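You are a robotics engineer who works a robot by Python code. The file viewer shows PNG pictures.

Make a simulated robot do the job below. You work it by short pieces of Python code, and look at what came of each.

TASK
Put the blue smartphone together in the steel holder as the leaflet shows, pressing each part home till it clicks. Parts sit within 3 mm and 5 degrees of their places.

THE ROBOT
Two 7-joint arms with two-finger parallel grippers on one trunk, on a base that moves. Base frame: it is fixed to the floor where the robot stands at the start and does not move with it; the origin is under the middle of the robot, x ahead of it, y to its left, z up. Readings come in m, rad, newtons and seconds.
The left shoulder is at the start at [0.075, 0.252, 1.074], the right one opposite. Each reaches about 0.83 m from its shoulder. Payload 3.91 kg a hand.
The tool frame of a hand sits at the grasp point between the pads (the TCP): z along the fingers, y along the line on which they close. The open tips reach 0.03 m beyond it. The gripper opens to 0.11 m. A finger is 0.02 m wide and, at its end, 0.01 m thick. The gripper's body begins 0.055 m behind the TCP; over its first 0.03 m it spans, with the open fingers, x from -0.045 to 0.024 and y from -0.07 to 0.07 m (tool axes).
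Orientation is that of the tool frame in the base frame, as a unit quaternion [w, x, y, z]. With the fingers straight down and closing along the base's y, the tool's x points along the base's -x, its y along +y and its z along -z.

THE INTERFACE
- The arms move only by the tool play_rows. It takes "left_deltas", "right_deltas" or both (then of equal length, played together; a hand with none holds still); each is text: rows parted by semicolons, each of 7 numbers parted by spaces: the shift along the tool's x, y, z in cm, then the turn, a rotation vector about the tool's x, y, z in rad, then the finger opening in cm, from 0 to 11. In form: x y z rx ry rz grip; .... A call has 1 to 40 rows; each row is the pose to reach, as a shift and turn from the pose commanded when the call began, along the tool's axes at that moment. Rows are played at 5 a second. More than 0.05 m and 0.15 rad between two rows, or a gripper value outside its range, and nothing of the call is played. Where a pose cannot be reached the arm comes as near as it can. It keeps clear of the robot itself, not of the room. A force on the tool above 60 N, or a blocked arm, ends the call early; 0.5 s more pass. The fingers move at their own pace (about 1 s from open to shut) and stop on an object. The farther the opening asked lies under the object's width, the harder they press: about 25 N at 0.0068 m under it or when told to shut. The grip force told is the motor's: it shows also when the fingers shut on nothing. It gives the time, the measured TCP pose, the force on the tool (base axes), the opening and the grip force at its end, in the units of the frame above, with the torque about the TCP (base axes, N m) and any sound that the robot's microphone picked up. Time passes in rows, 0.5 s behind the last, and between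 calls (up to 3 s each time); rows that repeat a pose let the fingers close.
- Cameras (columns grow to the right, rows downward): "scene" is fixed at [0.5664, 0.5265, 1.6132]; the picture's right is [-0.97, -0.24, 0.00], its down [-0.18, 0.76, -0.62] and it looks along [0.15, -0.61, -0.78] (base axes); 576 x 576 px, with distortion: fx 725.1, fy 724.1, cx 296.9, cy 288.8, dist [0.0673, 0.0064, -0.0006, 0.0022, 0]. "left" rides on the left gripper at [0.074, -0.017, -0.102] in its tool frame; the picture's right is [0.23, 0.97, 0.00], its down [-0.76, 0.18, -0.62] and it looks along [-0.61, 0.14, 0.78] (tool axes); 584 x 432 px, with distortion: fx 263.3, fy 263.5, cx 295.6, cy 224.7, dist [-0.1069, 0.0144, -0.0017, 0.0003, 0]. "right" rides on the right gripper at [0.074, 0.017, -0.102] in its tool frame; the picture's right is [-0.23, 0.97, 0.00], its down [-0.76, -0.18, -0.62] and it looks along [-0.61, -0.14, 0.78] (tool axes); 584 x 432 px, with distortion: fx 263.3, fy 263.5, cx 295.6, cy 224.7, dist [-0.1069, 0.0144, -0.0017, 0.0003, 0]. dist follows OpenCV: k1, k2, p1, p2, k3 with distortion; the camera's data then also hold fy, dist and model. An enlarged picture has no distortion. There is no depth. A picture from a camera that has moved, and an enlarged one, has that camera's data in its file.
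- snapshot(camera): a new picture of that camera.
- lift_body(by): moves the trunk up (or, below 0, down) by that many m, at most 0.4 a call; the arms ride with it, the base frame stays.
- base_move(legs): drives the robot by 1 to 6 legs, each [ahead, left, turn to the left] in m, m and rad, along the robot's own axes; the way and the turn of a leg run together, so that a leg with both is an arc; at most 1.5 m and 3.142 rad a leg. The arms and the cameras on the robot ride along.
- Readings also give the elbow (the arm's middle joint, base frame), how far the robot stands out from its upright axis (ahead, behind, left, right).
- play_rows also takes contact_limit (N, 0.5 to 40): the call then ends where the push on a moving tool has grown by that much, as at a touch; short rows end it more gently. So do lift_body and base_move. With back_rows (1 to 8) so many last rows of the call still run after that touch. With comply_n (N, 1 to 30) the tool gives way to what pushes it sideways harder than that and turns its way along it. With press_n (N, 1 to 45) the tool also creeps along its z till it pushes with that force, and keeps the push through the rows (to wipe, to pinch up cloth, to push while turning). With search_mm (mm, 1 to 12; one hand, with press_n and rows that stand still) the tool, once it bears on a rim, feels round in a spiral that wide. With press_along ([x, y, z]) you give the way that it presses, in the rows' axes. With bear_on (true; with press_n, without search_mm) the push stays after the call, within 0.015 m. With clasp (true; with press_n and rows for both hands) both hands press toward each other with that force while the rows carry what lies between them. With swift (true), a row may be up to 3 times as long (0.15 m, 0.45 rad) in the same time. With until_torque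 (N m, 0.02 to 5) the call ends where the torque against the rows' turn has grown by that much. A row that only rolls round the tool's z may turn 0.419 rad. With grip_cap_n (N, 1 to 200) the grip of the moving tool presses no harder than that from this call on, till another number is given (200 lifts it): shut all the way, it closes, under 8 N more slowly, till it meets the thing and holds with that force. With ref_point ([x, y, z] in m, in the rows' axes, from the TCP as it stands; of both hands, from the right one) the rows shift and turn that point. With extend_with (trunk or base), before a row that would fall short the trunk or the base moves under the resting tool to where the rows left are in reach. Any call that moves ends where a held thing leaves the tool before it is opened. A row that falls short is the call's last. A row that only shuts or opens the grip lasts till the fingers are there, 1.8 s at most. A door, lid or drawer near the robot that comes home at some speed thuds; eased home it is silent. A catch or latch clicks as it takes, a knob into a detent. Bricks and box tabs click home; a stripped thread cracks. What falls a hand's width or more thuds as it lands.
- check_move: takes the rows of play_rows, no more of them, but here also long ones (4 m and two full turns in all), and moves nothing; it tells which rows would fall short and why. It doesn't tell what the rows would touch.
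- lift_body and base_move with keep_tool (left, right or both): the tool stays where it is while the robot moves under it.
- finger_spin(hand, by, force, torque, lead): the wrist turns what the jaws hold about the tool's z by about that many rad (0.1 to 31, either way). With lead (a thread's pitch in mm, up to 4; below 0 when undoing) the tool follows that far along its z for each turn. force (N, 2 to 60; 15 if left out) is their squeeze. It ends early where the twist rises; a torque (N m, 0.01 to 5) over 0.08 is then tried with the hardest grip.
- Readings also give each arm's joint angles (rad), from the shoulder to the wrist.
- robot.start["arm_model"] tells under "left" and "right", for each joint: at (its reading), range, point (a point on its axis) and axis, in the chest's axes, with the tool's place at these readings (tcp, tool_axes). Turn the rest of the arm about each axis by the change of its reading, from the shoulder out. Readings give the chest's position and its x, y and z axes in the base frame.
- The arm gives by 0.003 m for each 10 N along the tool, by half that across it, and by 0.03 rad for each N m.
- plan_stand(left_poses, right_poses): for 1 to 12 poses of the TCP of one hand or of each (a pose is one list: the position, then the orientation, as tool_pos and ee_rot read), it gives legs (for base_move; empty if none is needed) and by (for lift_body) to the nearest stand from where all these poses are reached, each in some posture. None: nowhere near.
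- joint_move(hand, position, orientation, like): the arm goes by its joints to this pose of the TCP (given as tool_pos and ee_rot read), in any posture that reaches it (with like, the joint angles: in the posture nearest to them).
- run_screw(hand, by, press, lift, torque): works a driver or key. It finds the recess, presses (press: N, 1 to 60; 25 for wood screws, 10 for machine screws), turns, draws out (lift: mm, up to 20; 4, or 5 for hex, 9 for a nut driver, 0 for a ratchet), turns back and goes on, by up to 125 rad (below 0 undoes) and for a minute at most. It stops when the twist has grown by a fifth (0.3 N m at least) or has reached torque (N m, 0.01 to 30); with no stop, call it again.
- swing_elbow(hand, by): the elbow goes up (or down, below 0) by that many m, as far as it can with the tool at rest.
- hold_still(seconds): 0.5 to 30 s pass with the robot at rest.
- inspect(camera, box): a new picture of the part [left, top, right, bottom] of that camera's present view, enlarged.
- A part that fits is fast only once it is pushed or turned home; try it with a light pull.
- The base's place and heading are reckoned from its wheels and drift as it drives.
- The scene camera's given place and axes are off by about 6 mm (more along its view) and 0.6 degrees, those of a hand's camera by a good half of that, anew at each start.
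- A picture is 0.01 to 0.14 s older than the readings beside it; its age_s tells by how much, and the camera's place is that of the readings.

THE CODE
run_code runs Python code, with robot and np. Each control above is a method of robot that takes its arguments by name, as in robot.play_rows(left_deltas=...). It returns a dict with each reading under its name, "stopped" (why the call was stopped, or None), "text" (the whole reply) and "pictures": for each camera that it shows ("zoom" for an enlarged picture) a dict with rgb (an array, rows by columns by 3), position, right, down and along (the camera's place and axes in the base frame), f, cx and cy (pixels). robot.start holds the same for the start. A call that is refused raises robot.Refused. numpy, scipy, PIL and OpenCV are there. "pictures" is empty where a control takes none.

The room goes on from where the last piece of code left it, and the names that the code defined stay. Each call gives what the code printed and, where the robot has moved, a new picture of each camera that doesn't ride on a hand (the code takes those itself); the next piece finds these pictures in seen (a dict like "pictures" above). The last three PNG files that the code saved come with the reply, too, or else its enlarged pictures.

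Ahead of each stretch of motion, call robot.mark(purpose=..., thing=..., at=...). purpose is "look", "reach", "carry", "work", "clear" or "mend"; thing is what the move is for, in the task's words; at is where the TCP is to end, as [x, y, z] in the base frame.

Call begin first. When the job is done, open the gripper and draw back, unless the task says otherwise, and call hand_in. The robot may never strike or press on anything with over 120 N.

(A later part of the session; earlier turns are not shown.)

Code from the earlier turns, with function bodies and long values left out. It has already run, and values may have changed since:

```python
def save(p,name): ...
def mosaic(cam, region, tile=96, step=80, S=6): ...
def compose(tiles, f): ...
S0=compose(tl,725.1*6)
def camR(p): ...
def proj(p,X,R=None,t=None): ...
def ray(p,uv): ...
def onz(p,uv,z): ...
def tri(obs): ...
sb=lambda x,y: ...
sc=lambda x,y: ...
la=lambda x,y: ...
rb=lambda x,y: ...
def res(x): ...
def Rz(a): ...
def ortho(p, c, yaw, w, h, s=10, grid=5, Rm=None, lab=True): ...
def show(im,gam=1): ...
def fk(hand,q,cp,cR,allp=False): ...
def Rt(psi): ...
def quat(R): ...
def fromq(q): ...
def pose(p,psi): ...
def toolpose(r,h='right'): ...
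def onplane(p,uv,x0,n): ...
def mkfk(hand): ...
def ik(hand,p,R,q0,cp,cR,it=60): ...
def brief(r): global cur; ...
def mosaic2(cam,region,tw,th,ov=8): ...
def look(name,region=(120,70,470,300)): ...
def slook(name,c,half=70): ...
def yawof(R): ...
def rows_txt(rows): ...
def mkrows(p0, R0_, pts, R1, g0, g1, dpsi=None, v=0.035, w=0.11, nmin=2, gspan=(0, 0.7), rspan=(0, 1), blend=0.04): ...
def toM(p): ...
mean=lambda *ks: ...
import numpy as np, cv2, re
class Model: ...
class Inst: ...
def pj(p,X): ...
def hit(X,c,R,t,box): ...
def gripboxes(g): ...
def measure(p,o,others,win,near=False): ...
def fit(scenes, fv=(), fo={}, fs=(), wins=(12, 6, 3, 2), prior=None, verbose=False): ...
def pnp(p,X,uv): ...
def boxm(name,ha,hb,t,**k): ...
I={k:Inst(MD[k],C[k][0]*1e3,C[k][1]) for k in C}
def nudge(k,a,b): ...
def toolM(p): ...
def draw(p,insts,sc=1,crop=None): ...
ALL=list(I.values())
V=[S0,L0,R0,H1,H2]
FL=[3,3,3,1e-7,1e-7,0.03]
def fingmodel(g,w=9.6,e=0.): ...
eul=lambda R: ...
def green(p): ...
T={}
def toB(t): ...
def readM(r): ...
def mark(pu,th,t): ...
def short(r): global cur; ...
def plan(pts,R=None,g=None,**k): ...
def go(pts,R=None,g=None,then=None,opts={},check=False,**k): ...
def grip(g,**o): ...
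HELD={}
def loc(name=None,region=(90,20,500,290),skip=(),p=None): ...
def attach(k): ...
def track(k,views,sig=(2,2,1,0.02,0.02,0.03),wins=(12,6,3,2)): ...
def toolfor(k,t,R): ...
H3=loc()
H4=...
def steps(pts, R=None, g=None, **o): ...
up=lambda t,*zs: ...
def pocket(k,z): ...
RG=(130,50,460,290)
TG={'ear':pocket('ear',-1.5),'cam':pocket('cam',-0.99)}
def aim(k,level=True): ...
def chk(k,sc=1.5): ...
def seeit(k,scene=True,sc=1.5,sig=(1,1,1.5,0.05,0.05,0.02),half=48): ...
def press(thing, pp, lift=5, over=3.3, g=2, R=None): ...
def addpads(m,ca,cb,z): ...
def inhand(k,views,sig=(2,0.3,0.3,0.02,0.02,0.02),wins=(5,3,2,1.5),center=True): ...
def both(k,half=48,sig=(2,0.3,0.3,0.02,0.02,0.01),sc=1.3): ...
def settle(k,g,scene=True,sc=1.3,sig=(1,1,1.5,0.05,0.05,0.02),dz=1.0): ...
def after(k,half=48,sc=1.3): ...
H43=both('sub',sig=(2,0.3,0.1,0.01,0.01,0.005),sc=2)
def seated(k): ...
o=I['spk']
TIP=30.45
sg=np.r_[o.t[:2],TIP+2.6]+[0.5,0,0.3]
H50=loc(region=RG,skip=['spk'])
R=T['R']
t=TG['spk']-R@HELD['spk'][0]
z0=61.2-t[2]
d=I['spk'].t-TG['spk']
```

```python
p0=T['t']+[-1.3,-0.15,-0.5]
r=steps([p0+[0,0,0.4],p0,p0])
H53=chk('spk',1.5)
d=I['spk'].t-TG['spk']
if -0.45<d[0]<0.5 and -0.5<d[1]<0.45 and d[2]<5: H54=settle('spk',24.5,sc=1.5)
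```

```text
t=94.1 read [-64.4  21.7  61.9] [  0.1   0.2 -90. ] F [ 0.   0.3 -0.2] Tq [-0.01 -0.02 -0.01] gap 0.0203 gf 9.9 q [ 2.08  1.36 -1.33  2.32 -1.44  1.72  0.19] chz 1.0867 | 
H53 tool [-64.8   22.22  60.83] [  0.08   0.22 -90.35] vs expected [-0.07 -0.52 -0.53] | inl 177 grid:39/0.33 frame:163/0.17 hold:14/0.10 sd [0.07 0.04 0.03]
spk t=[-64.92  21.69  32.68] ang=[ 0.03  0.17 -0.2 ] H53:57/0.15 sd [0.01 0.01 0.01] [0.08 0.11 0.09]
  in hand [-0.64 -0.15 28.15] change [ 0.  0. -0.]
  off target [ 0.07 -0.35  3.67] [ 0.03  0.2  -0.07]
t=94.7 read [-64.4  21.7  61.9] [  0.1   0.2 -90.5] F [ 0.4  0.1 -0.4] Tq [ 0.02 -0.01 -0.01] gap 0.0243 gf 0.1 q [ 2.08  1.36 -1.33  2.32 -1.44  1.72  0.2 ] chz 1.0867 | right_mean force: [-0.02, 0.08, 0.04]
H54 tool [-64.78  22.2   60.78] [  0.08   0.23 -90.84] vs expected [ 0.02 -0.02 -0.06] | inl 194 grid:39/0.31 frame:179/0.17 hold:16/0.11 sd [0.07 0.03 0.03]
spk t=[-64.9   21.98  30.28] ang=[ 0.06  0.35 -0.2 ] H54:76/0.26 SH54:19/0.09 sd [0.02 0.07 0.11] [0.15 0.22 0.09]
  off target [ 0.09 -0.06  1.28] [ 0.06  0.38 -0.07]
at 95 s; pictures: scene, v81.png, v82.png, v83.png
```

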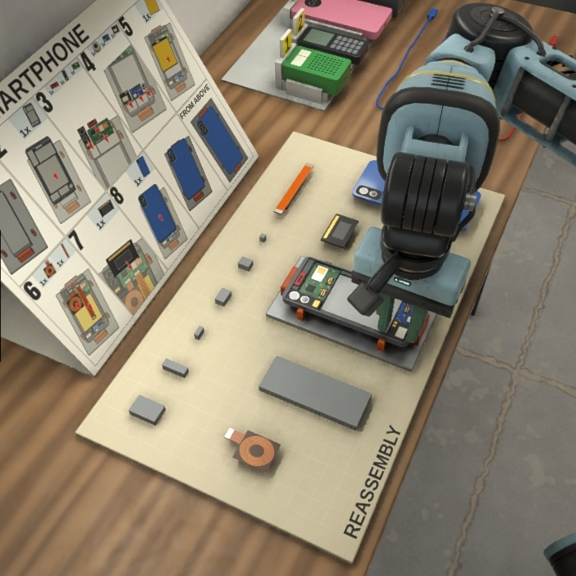

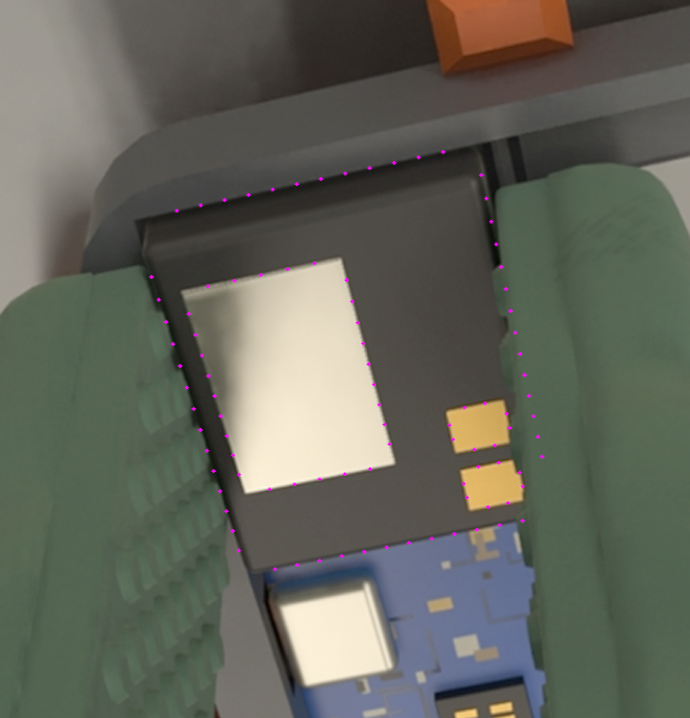

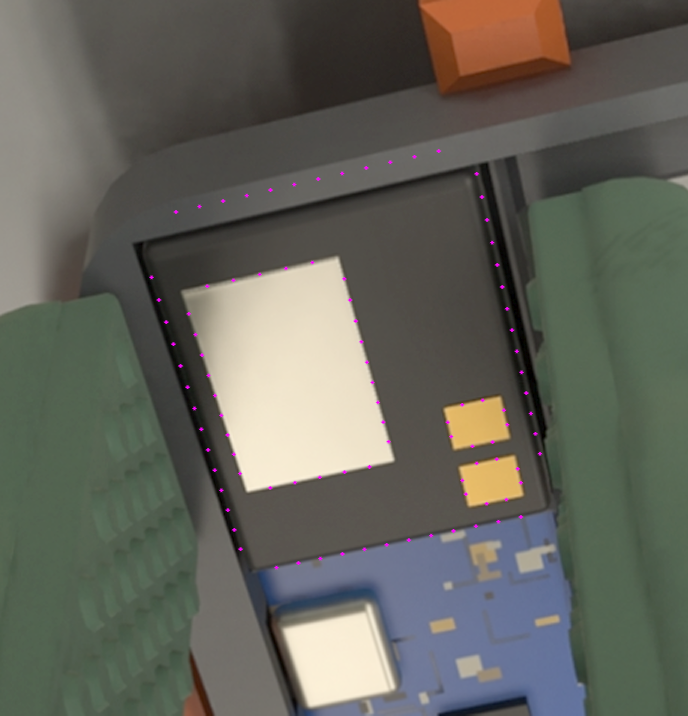

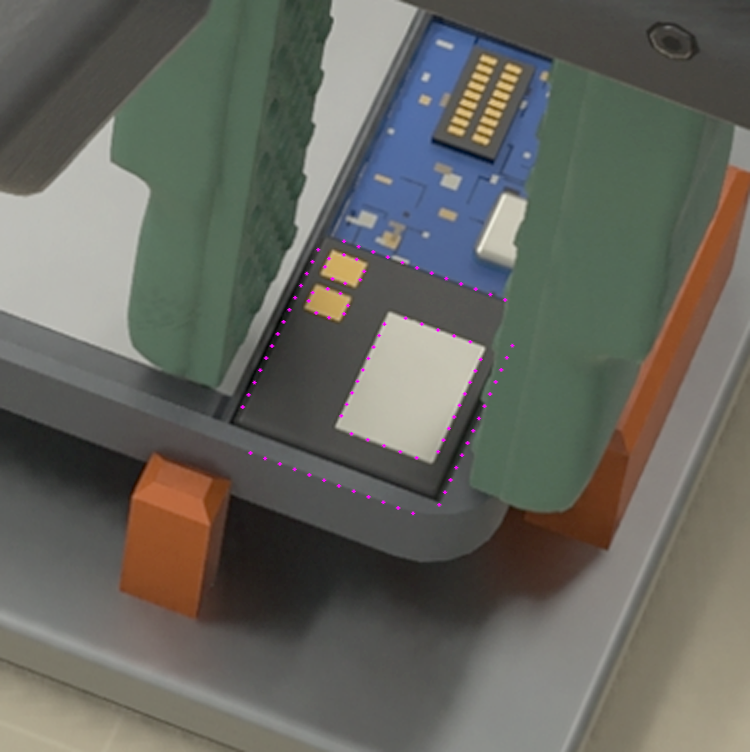

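```python
r=press('black speaker',TG['spk']+[1.8,-1.5,0.35+TIP],lift=4.5,over=3.2,R=Rt(-90.3))
H55=after('spk',sc=1.5)
if 'snap' in r['text']:
    seated('spk')
    o=I['bat'];sg=np.r_[o.t[:2],TIP+14-2.0]
    mark('reach','battery',sg)
    go([T['t']+[0,0,26],sg+[0,0,38],sg+[0,0,9]],o.ang()[2]-180,72,gspan=(0.1,0.6),blend=0.025,v=0.03,check=True)
    H56=loc(skip=['bat'],region=(60,20,540,300))
    _=fit([(H56,[o],[])]+[(p,[o],ALL) for p in V]+[(H4,[o],[]),(H43,[o],[])],fo={o:FL},fs=[o.m],wins=(6,3,2),verbose=True);print(o,{a:round(b,2) for a,b in o.m.par.items()})
    show(draw(H56,[o],1,150),0.7)
```

```text
t=97.6 read [-62.4  20.1  60. ] [  0.2  -0.1 -90. ] F [0.6 0.  8. ] Tq [ 0.01 -0.03 -0.02] gap 0.0 gf 16.0 q [ 2.07  1.36 -1.33  2.31 -1.45  1.72  0.18] chz 1.0868 | heard: snap
H55 tool [-63.21  21.    59.89] [  0.07  -0.15 -90.11] vs expected [-0.02  0.46  0.28] | inl 177 grid:34/0.38 frame:182/0.20 hold:16/0.13 sd [0.09 0.04 0.04]
spk t=[-65.49  22.01  29.77] ang=[ 0.08  0.38 -0.17] H55:3/0.59 SH55:2/1.87 sd [0.25 1.   0.98] [1.14 1.14 0.57]
  off target [-0.5  -0.03  0.76] [ 0.08  0.41 -0.04]
t=99.6 read [ -40.2 -112.5   52.1] [  0.2   0.  -90. ] F [-0.3  1.1  0.4] Tq [ 0.01 -0.01  0.03] gap 0.072 gf 0.1 q [ 2.12  1.83 -1.4   2.37 -1.45  1.69 -0.24] chz 1.0848 | 
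H56 tool [ -40.05 -111.62   51.98] [  0.07  -0.14 -90.11] vs expected [-0.11 -0.44  0.53] | inl 291 sh:189/0.26 grid:107/0.14 frame:44/0.08 hold:21/0.25 cover:26/0.09 sd [0.02 0.02 0.01]
H56 bat:275/0.11
S0 bat:275/0.10
L0 bat:275/0.12
R0 bat:275/0.24
H1 bat:189/0.14
H2 bat:245/0.24
H4 bat:157/0.18
H42 bat:170/0.10
bat t=[ -39.96 -111.13   13.52] ang=[-0.    0.   89.87] {'ha': 41.71, 'hb': 29.98, 'th': 3.14, 's0': 34.07, 's1': 40.7, 'sb': 29.08, 'oz': 0.65, 'o0': -35.15, 'o1': -23.29, 'o2': -6.14, 'o3': 25.29}
at 100 s; pictures: scene, v84.png, v85.png, v86.png
```

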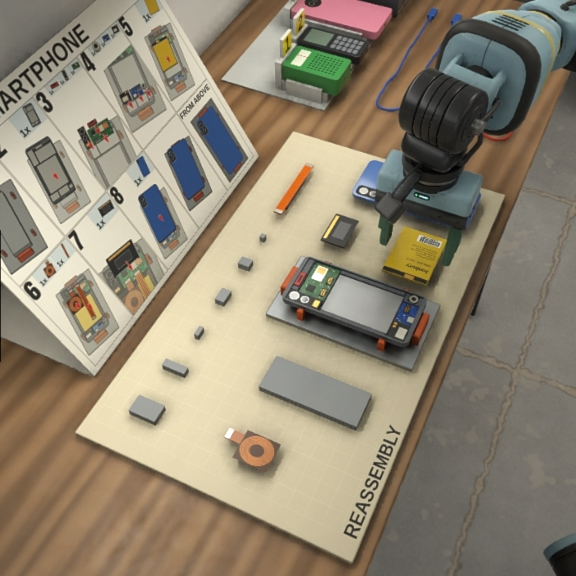

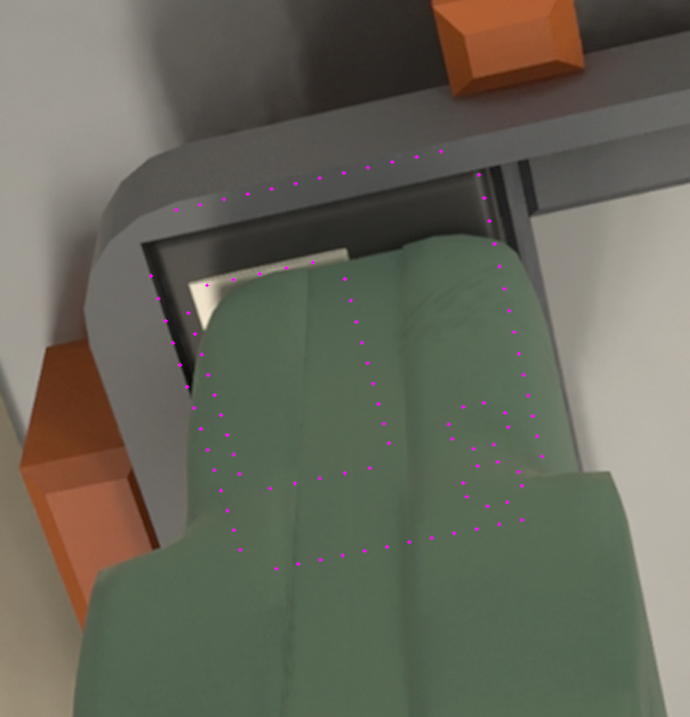

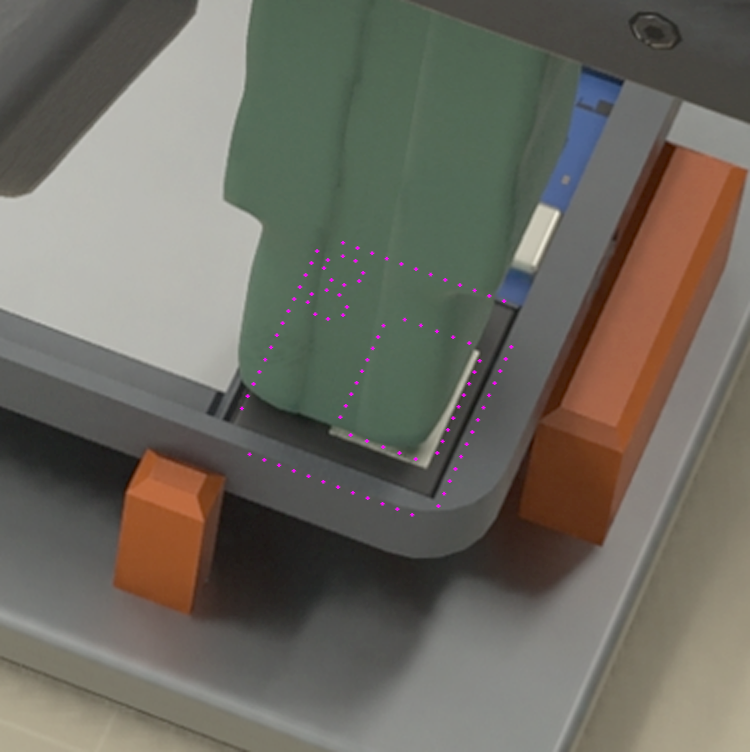

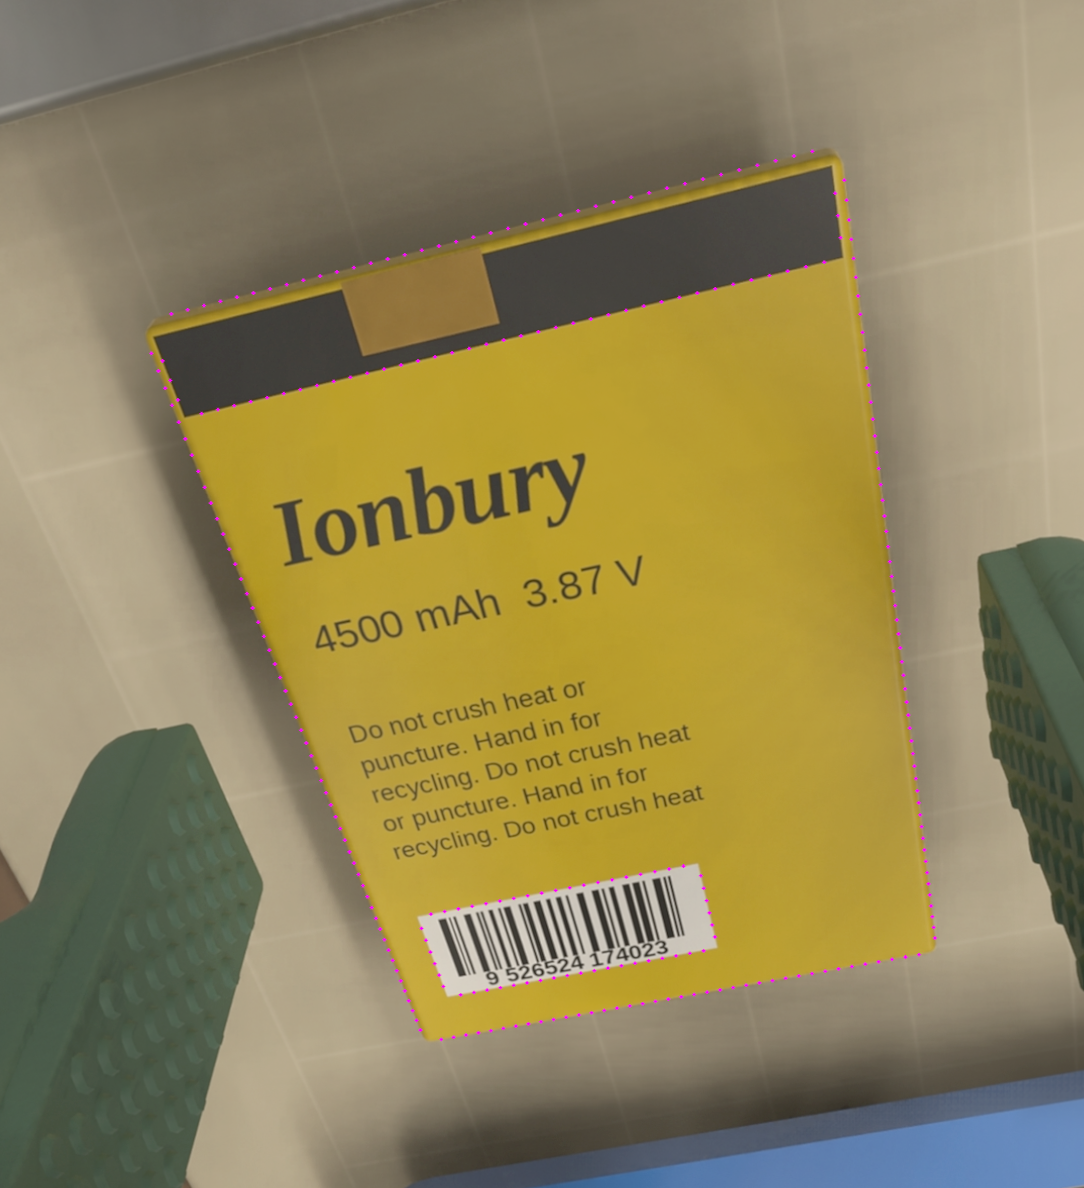

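```python
sg=np.r_[o.t[:2],TIP+11.9]
r=steps(up(sg,6,2,0,0,0),Rt(o.ang()[2]-180),g=[69,66,66,66,53],grip_cap_n=14)
H57=loc(skip=['bat']);attach('bat');inhand('bat',[H57],sig=(2,0.3,0.1,0.005,0.005,0.02),wins=(10,5,3,2))
TG['bat']=pocket('bat',-5.55+3.52);t,R=aim('bat');print(t,eul(R))
if HELD['bat'][0][2]<29.6 and 0.058<r['right_finger_gap']<0.061:
    mark('carry','battery',t+[0,0,3.8])
    go([T['t']+[0,0,42],t+[0,0,28],t+[0,0,8.5]],R,dpsi=-90,w=0.14,blend=0.022,check=True)
    H58=both('bat',half=70,sig=(2,0.3,0.2,0.02,0.02,0.005),sc=1)
else: show(draw(H57,[I['bat']],1,150),0.7)
```

```text
t=101.0 read [ -38.4 -111.3   43.1] [  0.2   0.  -90. ] F [-0.1 -0.2 -0.3] Tq [-0.   -0.03  0.01] gap 0.0596 gf 8.8 q [ 2.1   1.83 -1.42  2.37 -1.47  1.66 -0.24] chz 1.0848 | right_mean force: [0.21, -0.02, -0.06]
H57 tool [ -39.41 -110.37   42.58] [  0.11  -0.13 -90.12] vs expected [0.55 0.76 0.23] | inl 232 sh:109/0.17 grid:74/0.22 frame:57/0.12 hold:21/0.23 sd [0.03 0.02 0.01]
bat t=[ -39.38 -111.19   13.48] ang=[ 0.01  0.02 89.87] H57:237/0.15 sd [0.01 0.01 0.02] [0.02 0.04 0.01]
  in hand [-0.75 -0.02 29.11] change [-0.06  0.06  0.04]
[-9.9198 -0.909  57.2897] [  0.       0.     179.8845]
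t=104.3 read [-11.9  -0.6  66.3] [   0.    -0.2 -179.7] F [ 0.1  0.1 -0.4] Tq [-0.01 -0.02  0.  ] gap 0.059 gf 11.8 q [ 2.1   1.43 -1.36  2.17 -1.46  1.74  1.54] chz 1.085 | 
H58 tool [-10.79  -0.87  65.65] [   0.05   -0.24 -179.9 ] vs expected [-0.87  0.04 -0.14] | inl 330 cam:96/0.28 sh:18/0.93 grid:169/0.21 frame:138/0.19 hold:21/0.62 sd [0.02 0.01 0.01]
bat t=[-11.62  -0.86  36.66] ang=[0.12 0.07 0.07] H58:232/0.34 SH58:115/0.17 sd [0.01 0.01 0.02] [0.04 0.02 0.01]
  in hand [-0.71 -0.04 28.99] change [ 0.04 -0.02 -0.11]
  off target [-0.94  0.03  8.47] [0.12 0.1  0.2 ]
at 104 s; pictures: scene, v87.png, v88.png
```

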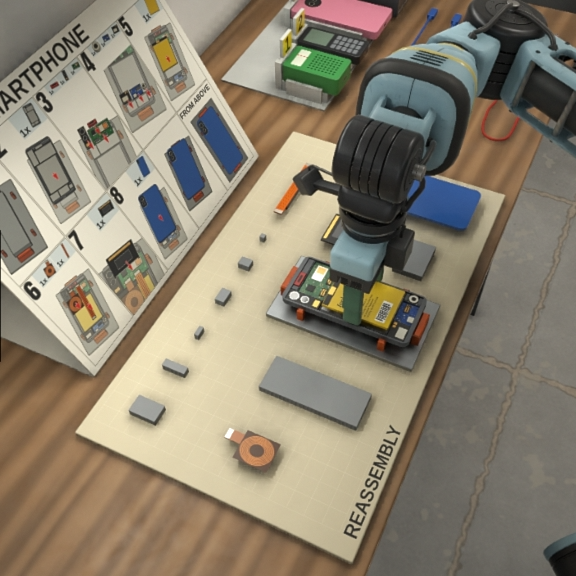

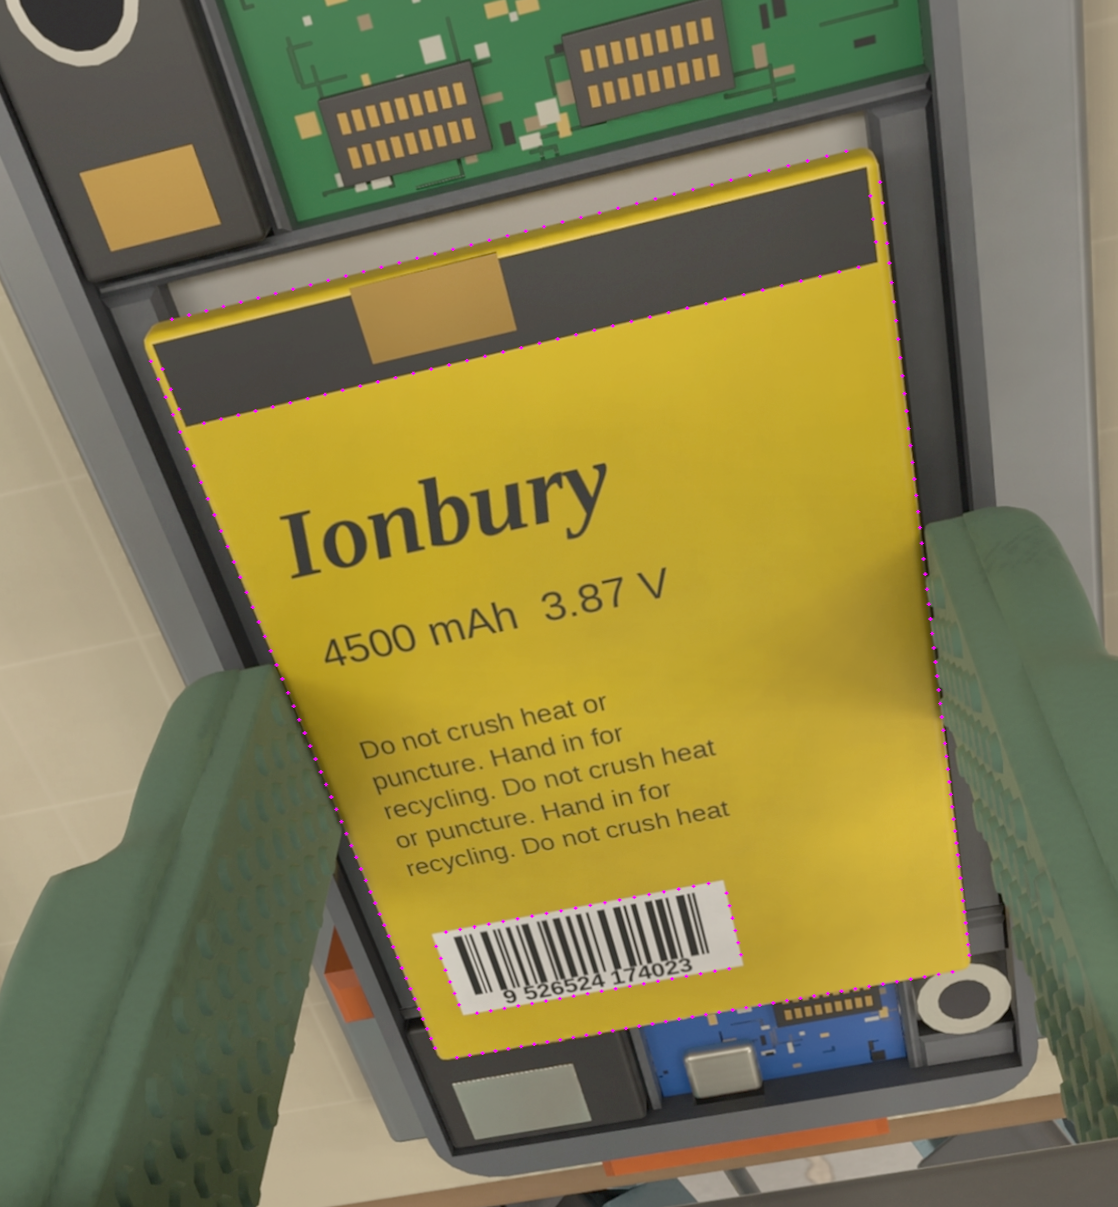

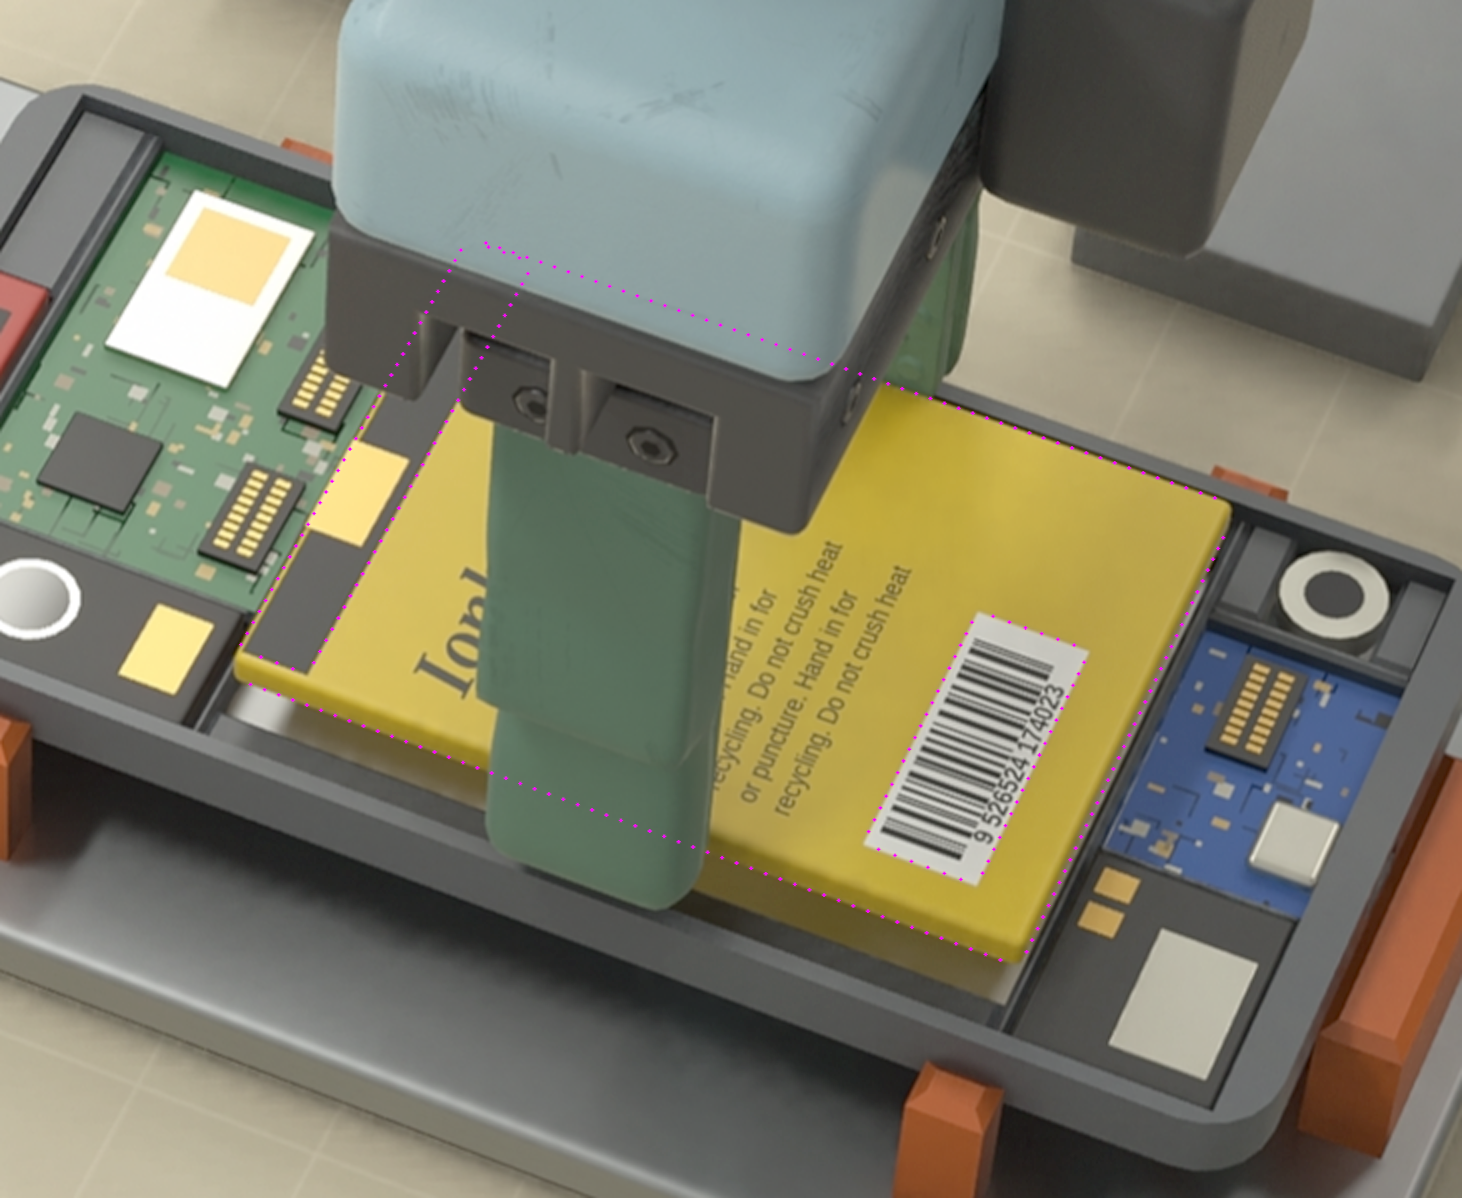

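```python
R=T['R'];t=TG['bat']-R@HELD['bat'][0]
z0=61.15-t[2]
r=steps(up(t+[-0.55,0,0],7.3,5.5,z0,z0),R)
H59=chk('bat',1)
d=I['bat'].t-TG['bat']
if np.abs(d[:2]).max()<0.45 and d[2]<5 and abs(I['bat'].ang()[2]+0.13)<0.4: H60=settle('bat',63.5,sc=1)
```

```text
t=105.3 read [-9.6 -1.4 60.1] [   0.    -0.2 -179.5] F [ 0.2 -0.2 -0.1] Tq [-0.    0.02  0.01] gap 0.059 gf 12.0 q [ 2.09  1.43 -1.36  2.17 -1.47  1.73  1.53] chz 1.085 | 
H59 tool [-9.62 -1.08 61.25] [   0.07   -0.26 -179.76] vs expected [ 0.77 -0.18  0.1 ] | inl 233 cam:74/0.22 grid:81/0.30 frame:98/0.18 hold:12/0.23 sd [0.03 0.02 0.02]
bat t=[-10.46  -1.1   32.26] ang=[0.1  0.11 0.24] H59:234/0.26 sd [0.01 0.01 0.01] [0.04 0.02 0.01]
  in hand [-0.7  -0.03 28.99] change [ 0.01  0.01 -0.01]
  off target [ 0.21 -0.21  4.08] [0.1  0.14 0.37]
t=106.2 read [-9.6 -1.4 60. ] [   0.    -0.1 -179.5] F [-0.3 -0.4 -0.2] Tq [-0.01  0.02 -0.01] gap 0.0629 gf 0.0 q [ 2.09  1.43 -1.36  2.17 -1.47  1.73  1.53] chz 1.085 | right_mean force: [0.07, -0.03, 0.1]
H60 tool [-9.57 -1.1  61.11] [   0.06   -0.24 -179.76] vs expected [ 0.05 -0.02 -0.14] | inl 235 cam:74/0.24 grid:79/0.33 frame:108/0.16 hold:17/0.21 sd [0.03 0.02 0.02]
bat t=[-10.68  -1.1   29.53] ang=[-0.09 -0.02 -0.25] H60:267/0.21 SH60:139/0.41 sd [0.01 0.01 0.02] [0.04 0.02 0.01]
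  off target [-0.01 -0.22  1.34] [-0.09  0.01 -0.13]
at 106 s; pictures: scene, v89.png, v90.png, v91.png
```

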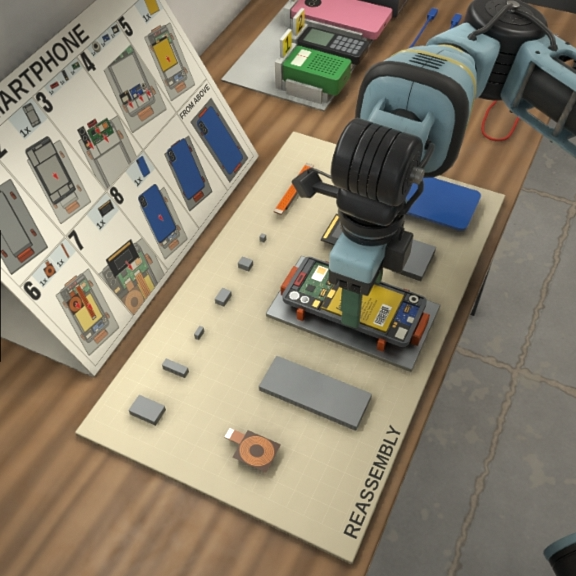

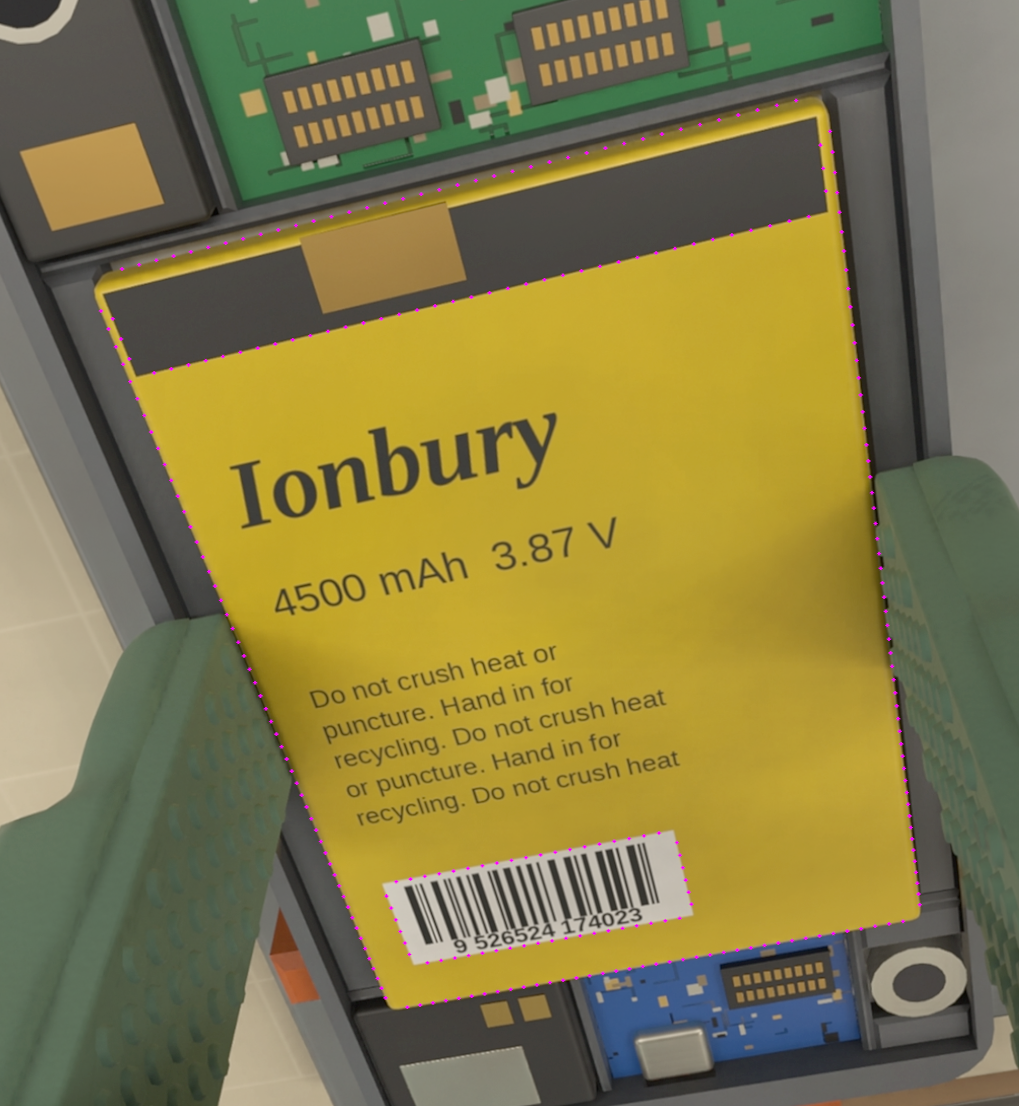

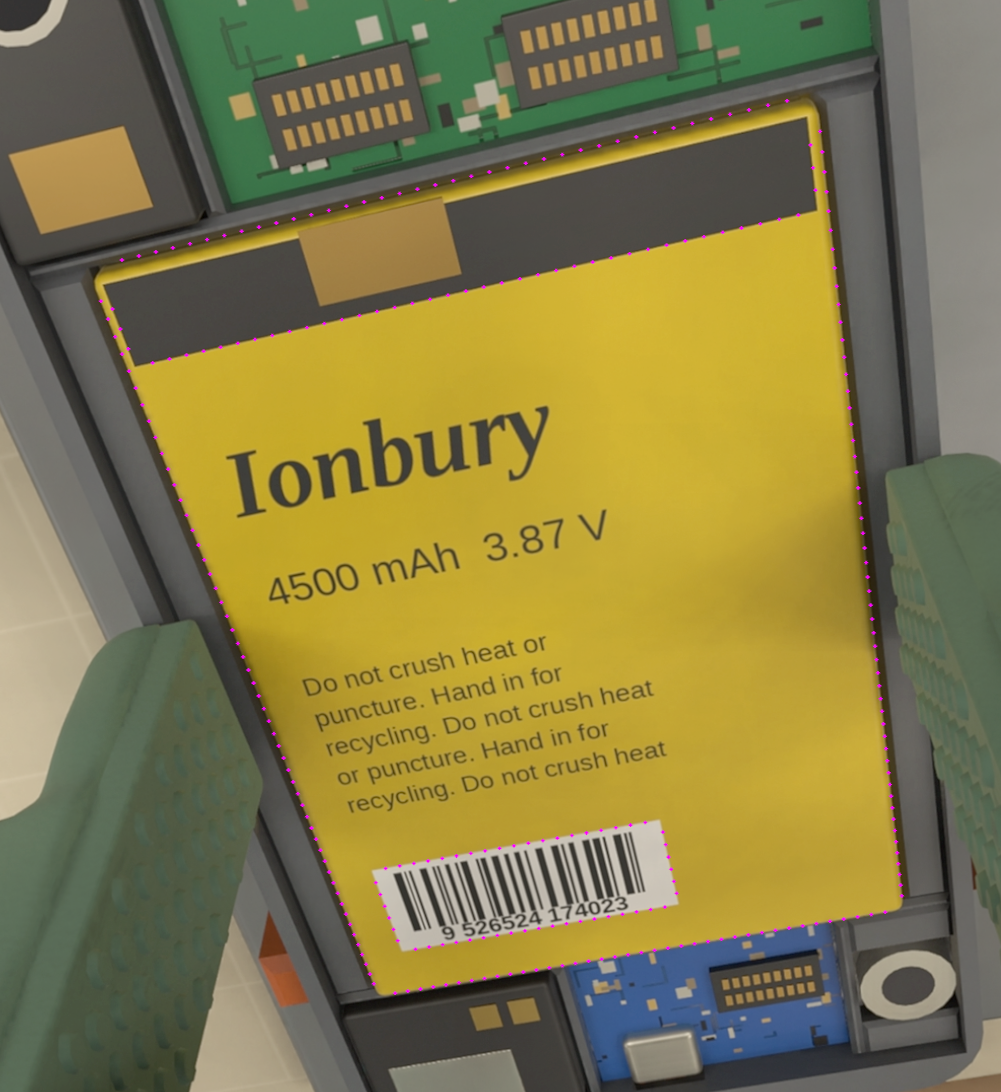

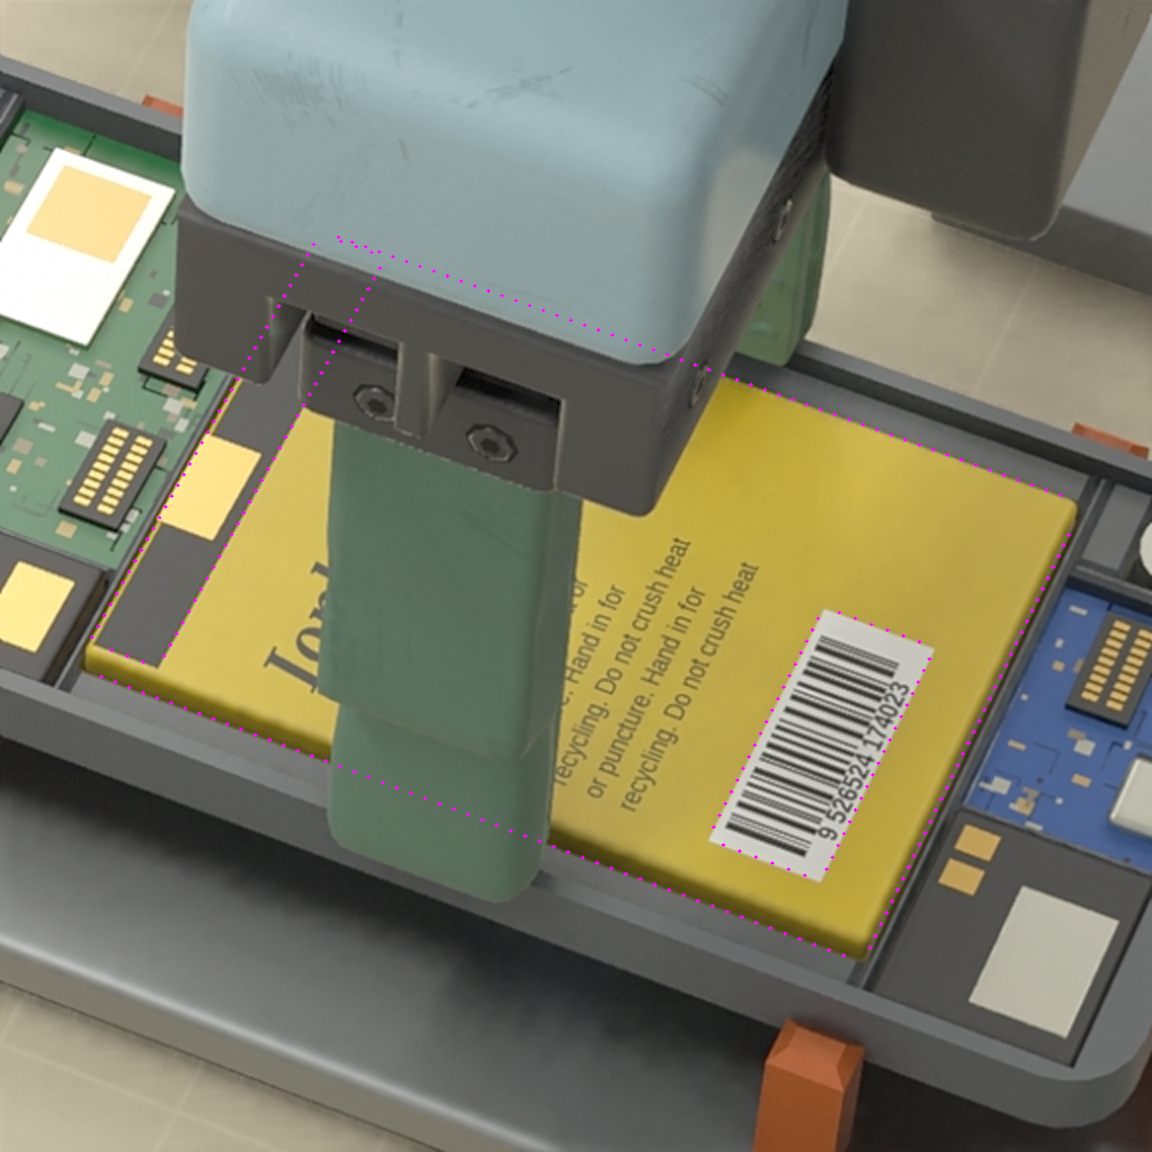

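```python
r=press('battery',TG['bat']+[0,0,0.55+TIP],lift=4.2,over=3.3,g=28,R=Rt(-180))
H61=after('bat',half=70,sc=1)
if 'snap' in r['text']:
    seated('bat')
    o=I['coil'];sg=np.r_[o.t[:2]+[4,0],TIP+11.2]
    mark('reach','charging coil',sg)
    go([T['t']+[0,0,26],sg+[0,0,38],sg+[0,0,10]],o.ang()[2]-180,47,gspan=(0.15,0.6),blend=0.025,v=0.035,check=True)
    H62=loc(skip=['coil'],region=(60,20,540,300))
    _=fit([(H62,[o],[])]+[(p,[o],ALL) for p in V+[H3]],fo={o:[1,1,1,0.01,0.02,0.01]},fs=[o.m],wins=(6,3,2),verbose=True);print(o,{a:round(b,2) for a,b in o.m.par.items()})
    show(draw(H62,[o],1.5,100),0.7);show(np.hstack([ortho(p,o.t/1e3+[0.01,0,0],0,42,66,13) for p in (S0,H3,H62)]),0.7)
```

```text
t=109.3 read [-10.7  -0.6  59.7] [  0.    0.  179.9] F [1.1 0.9 7.6] Tq [-0.05  0.05 -0.01] gap 0.028 gf 0.1 q [ 2.09  1.43 -1.36  2.17 -1.47  1.72  1.54] chz 1.0851 | heard: snap
H61 tool [-10.66  -1.29  59.33] [  0.    -0.09 179.68] vs expected [ 0.01 -0.4   0.45] | inl 228 cam:73/0.28 grid:117/0.24 frame:85/0.15 hold:7/0.17 sd [0.02 0.02 0.02]
bat t=[-10.67  -0.91  28.34] ang=[ 0.04 -0.07 -0.25] H61:158/0.25 SH61:93/0.48 sd [0.01 0.01 0.02] [0.06 0.02 0.02]
  off target [ 0.   -0.02  0.16] [ 0.04 -0.04 -0.12]
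t=111.9 read [ 24.4 220.   53.1] [  0.1   0.  179.9] F [-0.5  0.5  1.1] Tq [-0.02  0.01  0.03] gap 0.0479 gf 0.0 q [ 2.09  0.74 -1.4   1.53 -1.6   1.73  1.58] chz 1.0856 | 
H62 tool [ 25.46 220.71  52.28] [  0.18  -0.09 179.7 ] vs expected [0.61 1.14 0.63] | inl 143 grid:177/0.21 sd [0.03 0.03 0.02]
H62 coil:189/0.18
S0 coil:194/0.15
L0 coil:196/0.15
H1 coil:196/0.15
H2 coil:83/0.22
H3 coil:56/0.10
coil t=[ 20.83 219.56  12.28] ang=[ 0.03 -0.19 -0.18] {'ha': 20.08, 'hb': 17.57, 't1': 38.84, 't2': -11.46, 't3': 0.55, 't0': 33.33, 'ra': 18.95, 'rb': 16.58, 'ia': 8.33, 'ib': 7.23, 'tz': -0.02}
at 112 s; pictures: scene, v93.png, v94.png, v95.png
```

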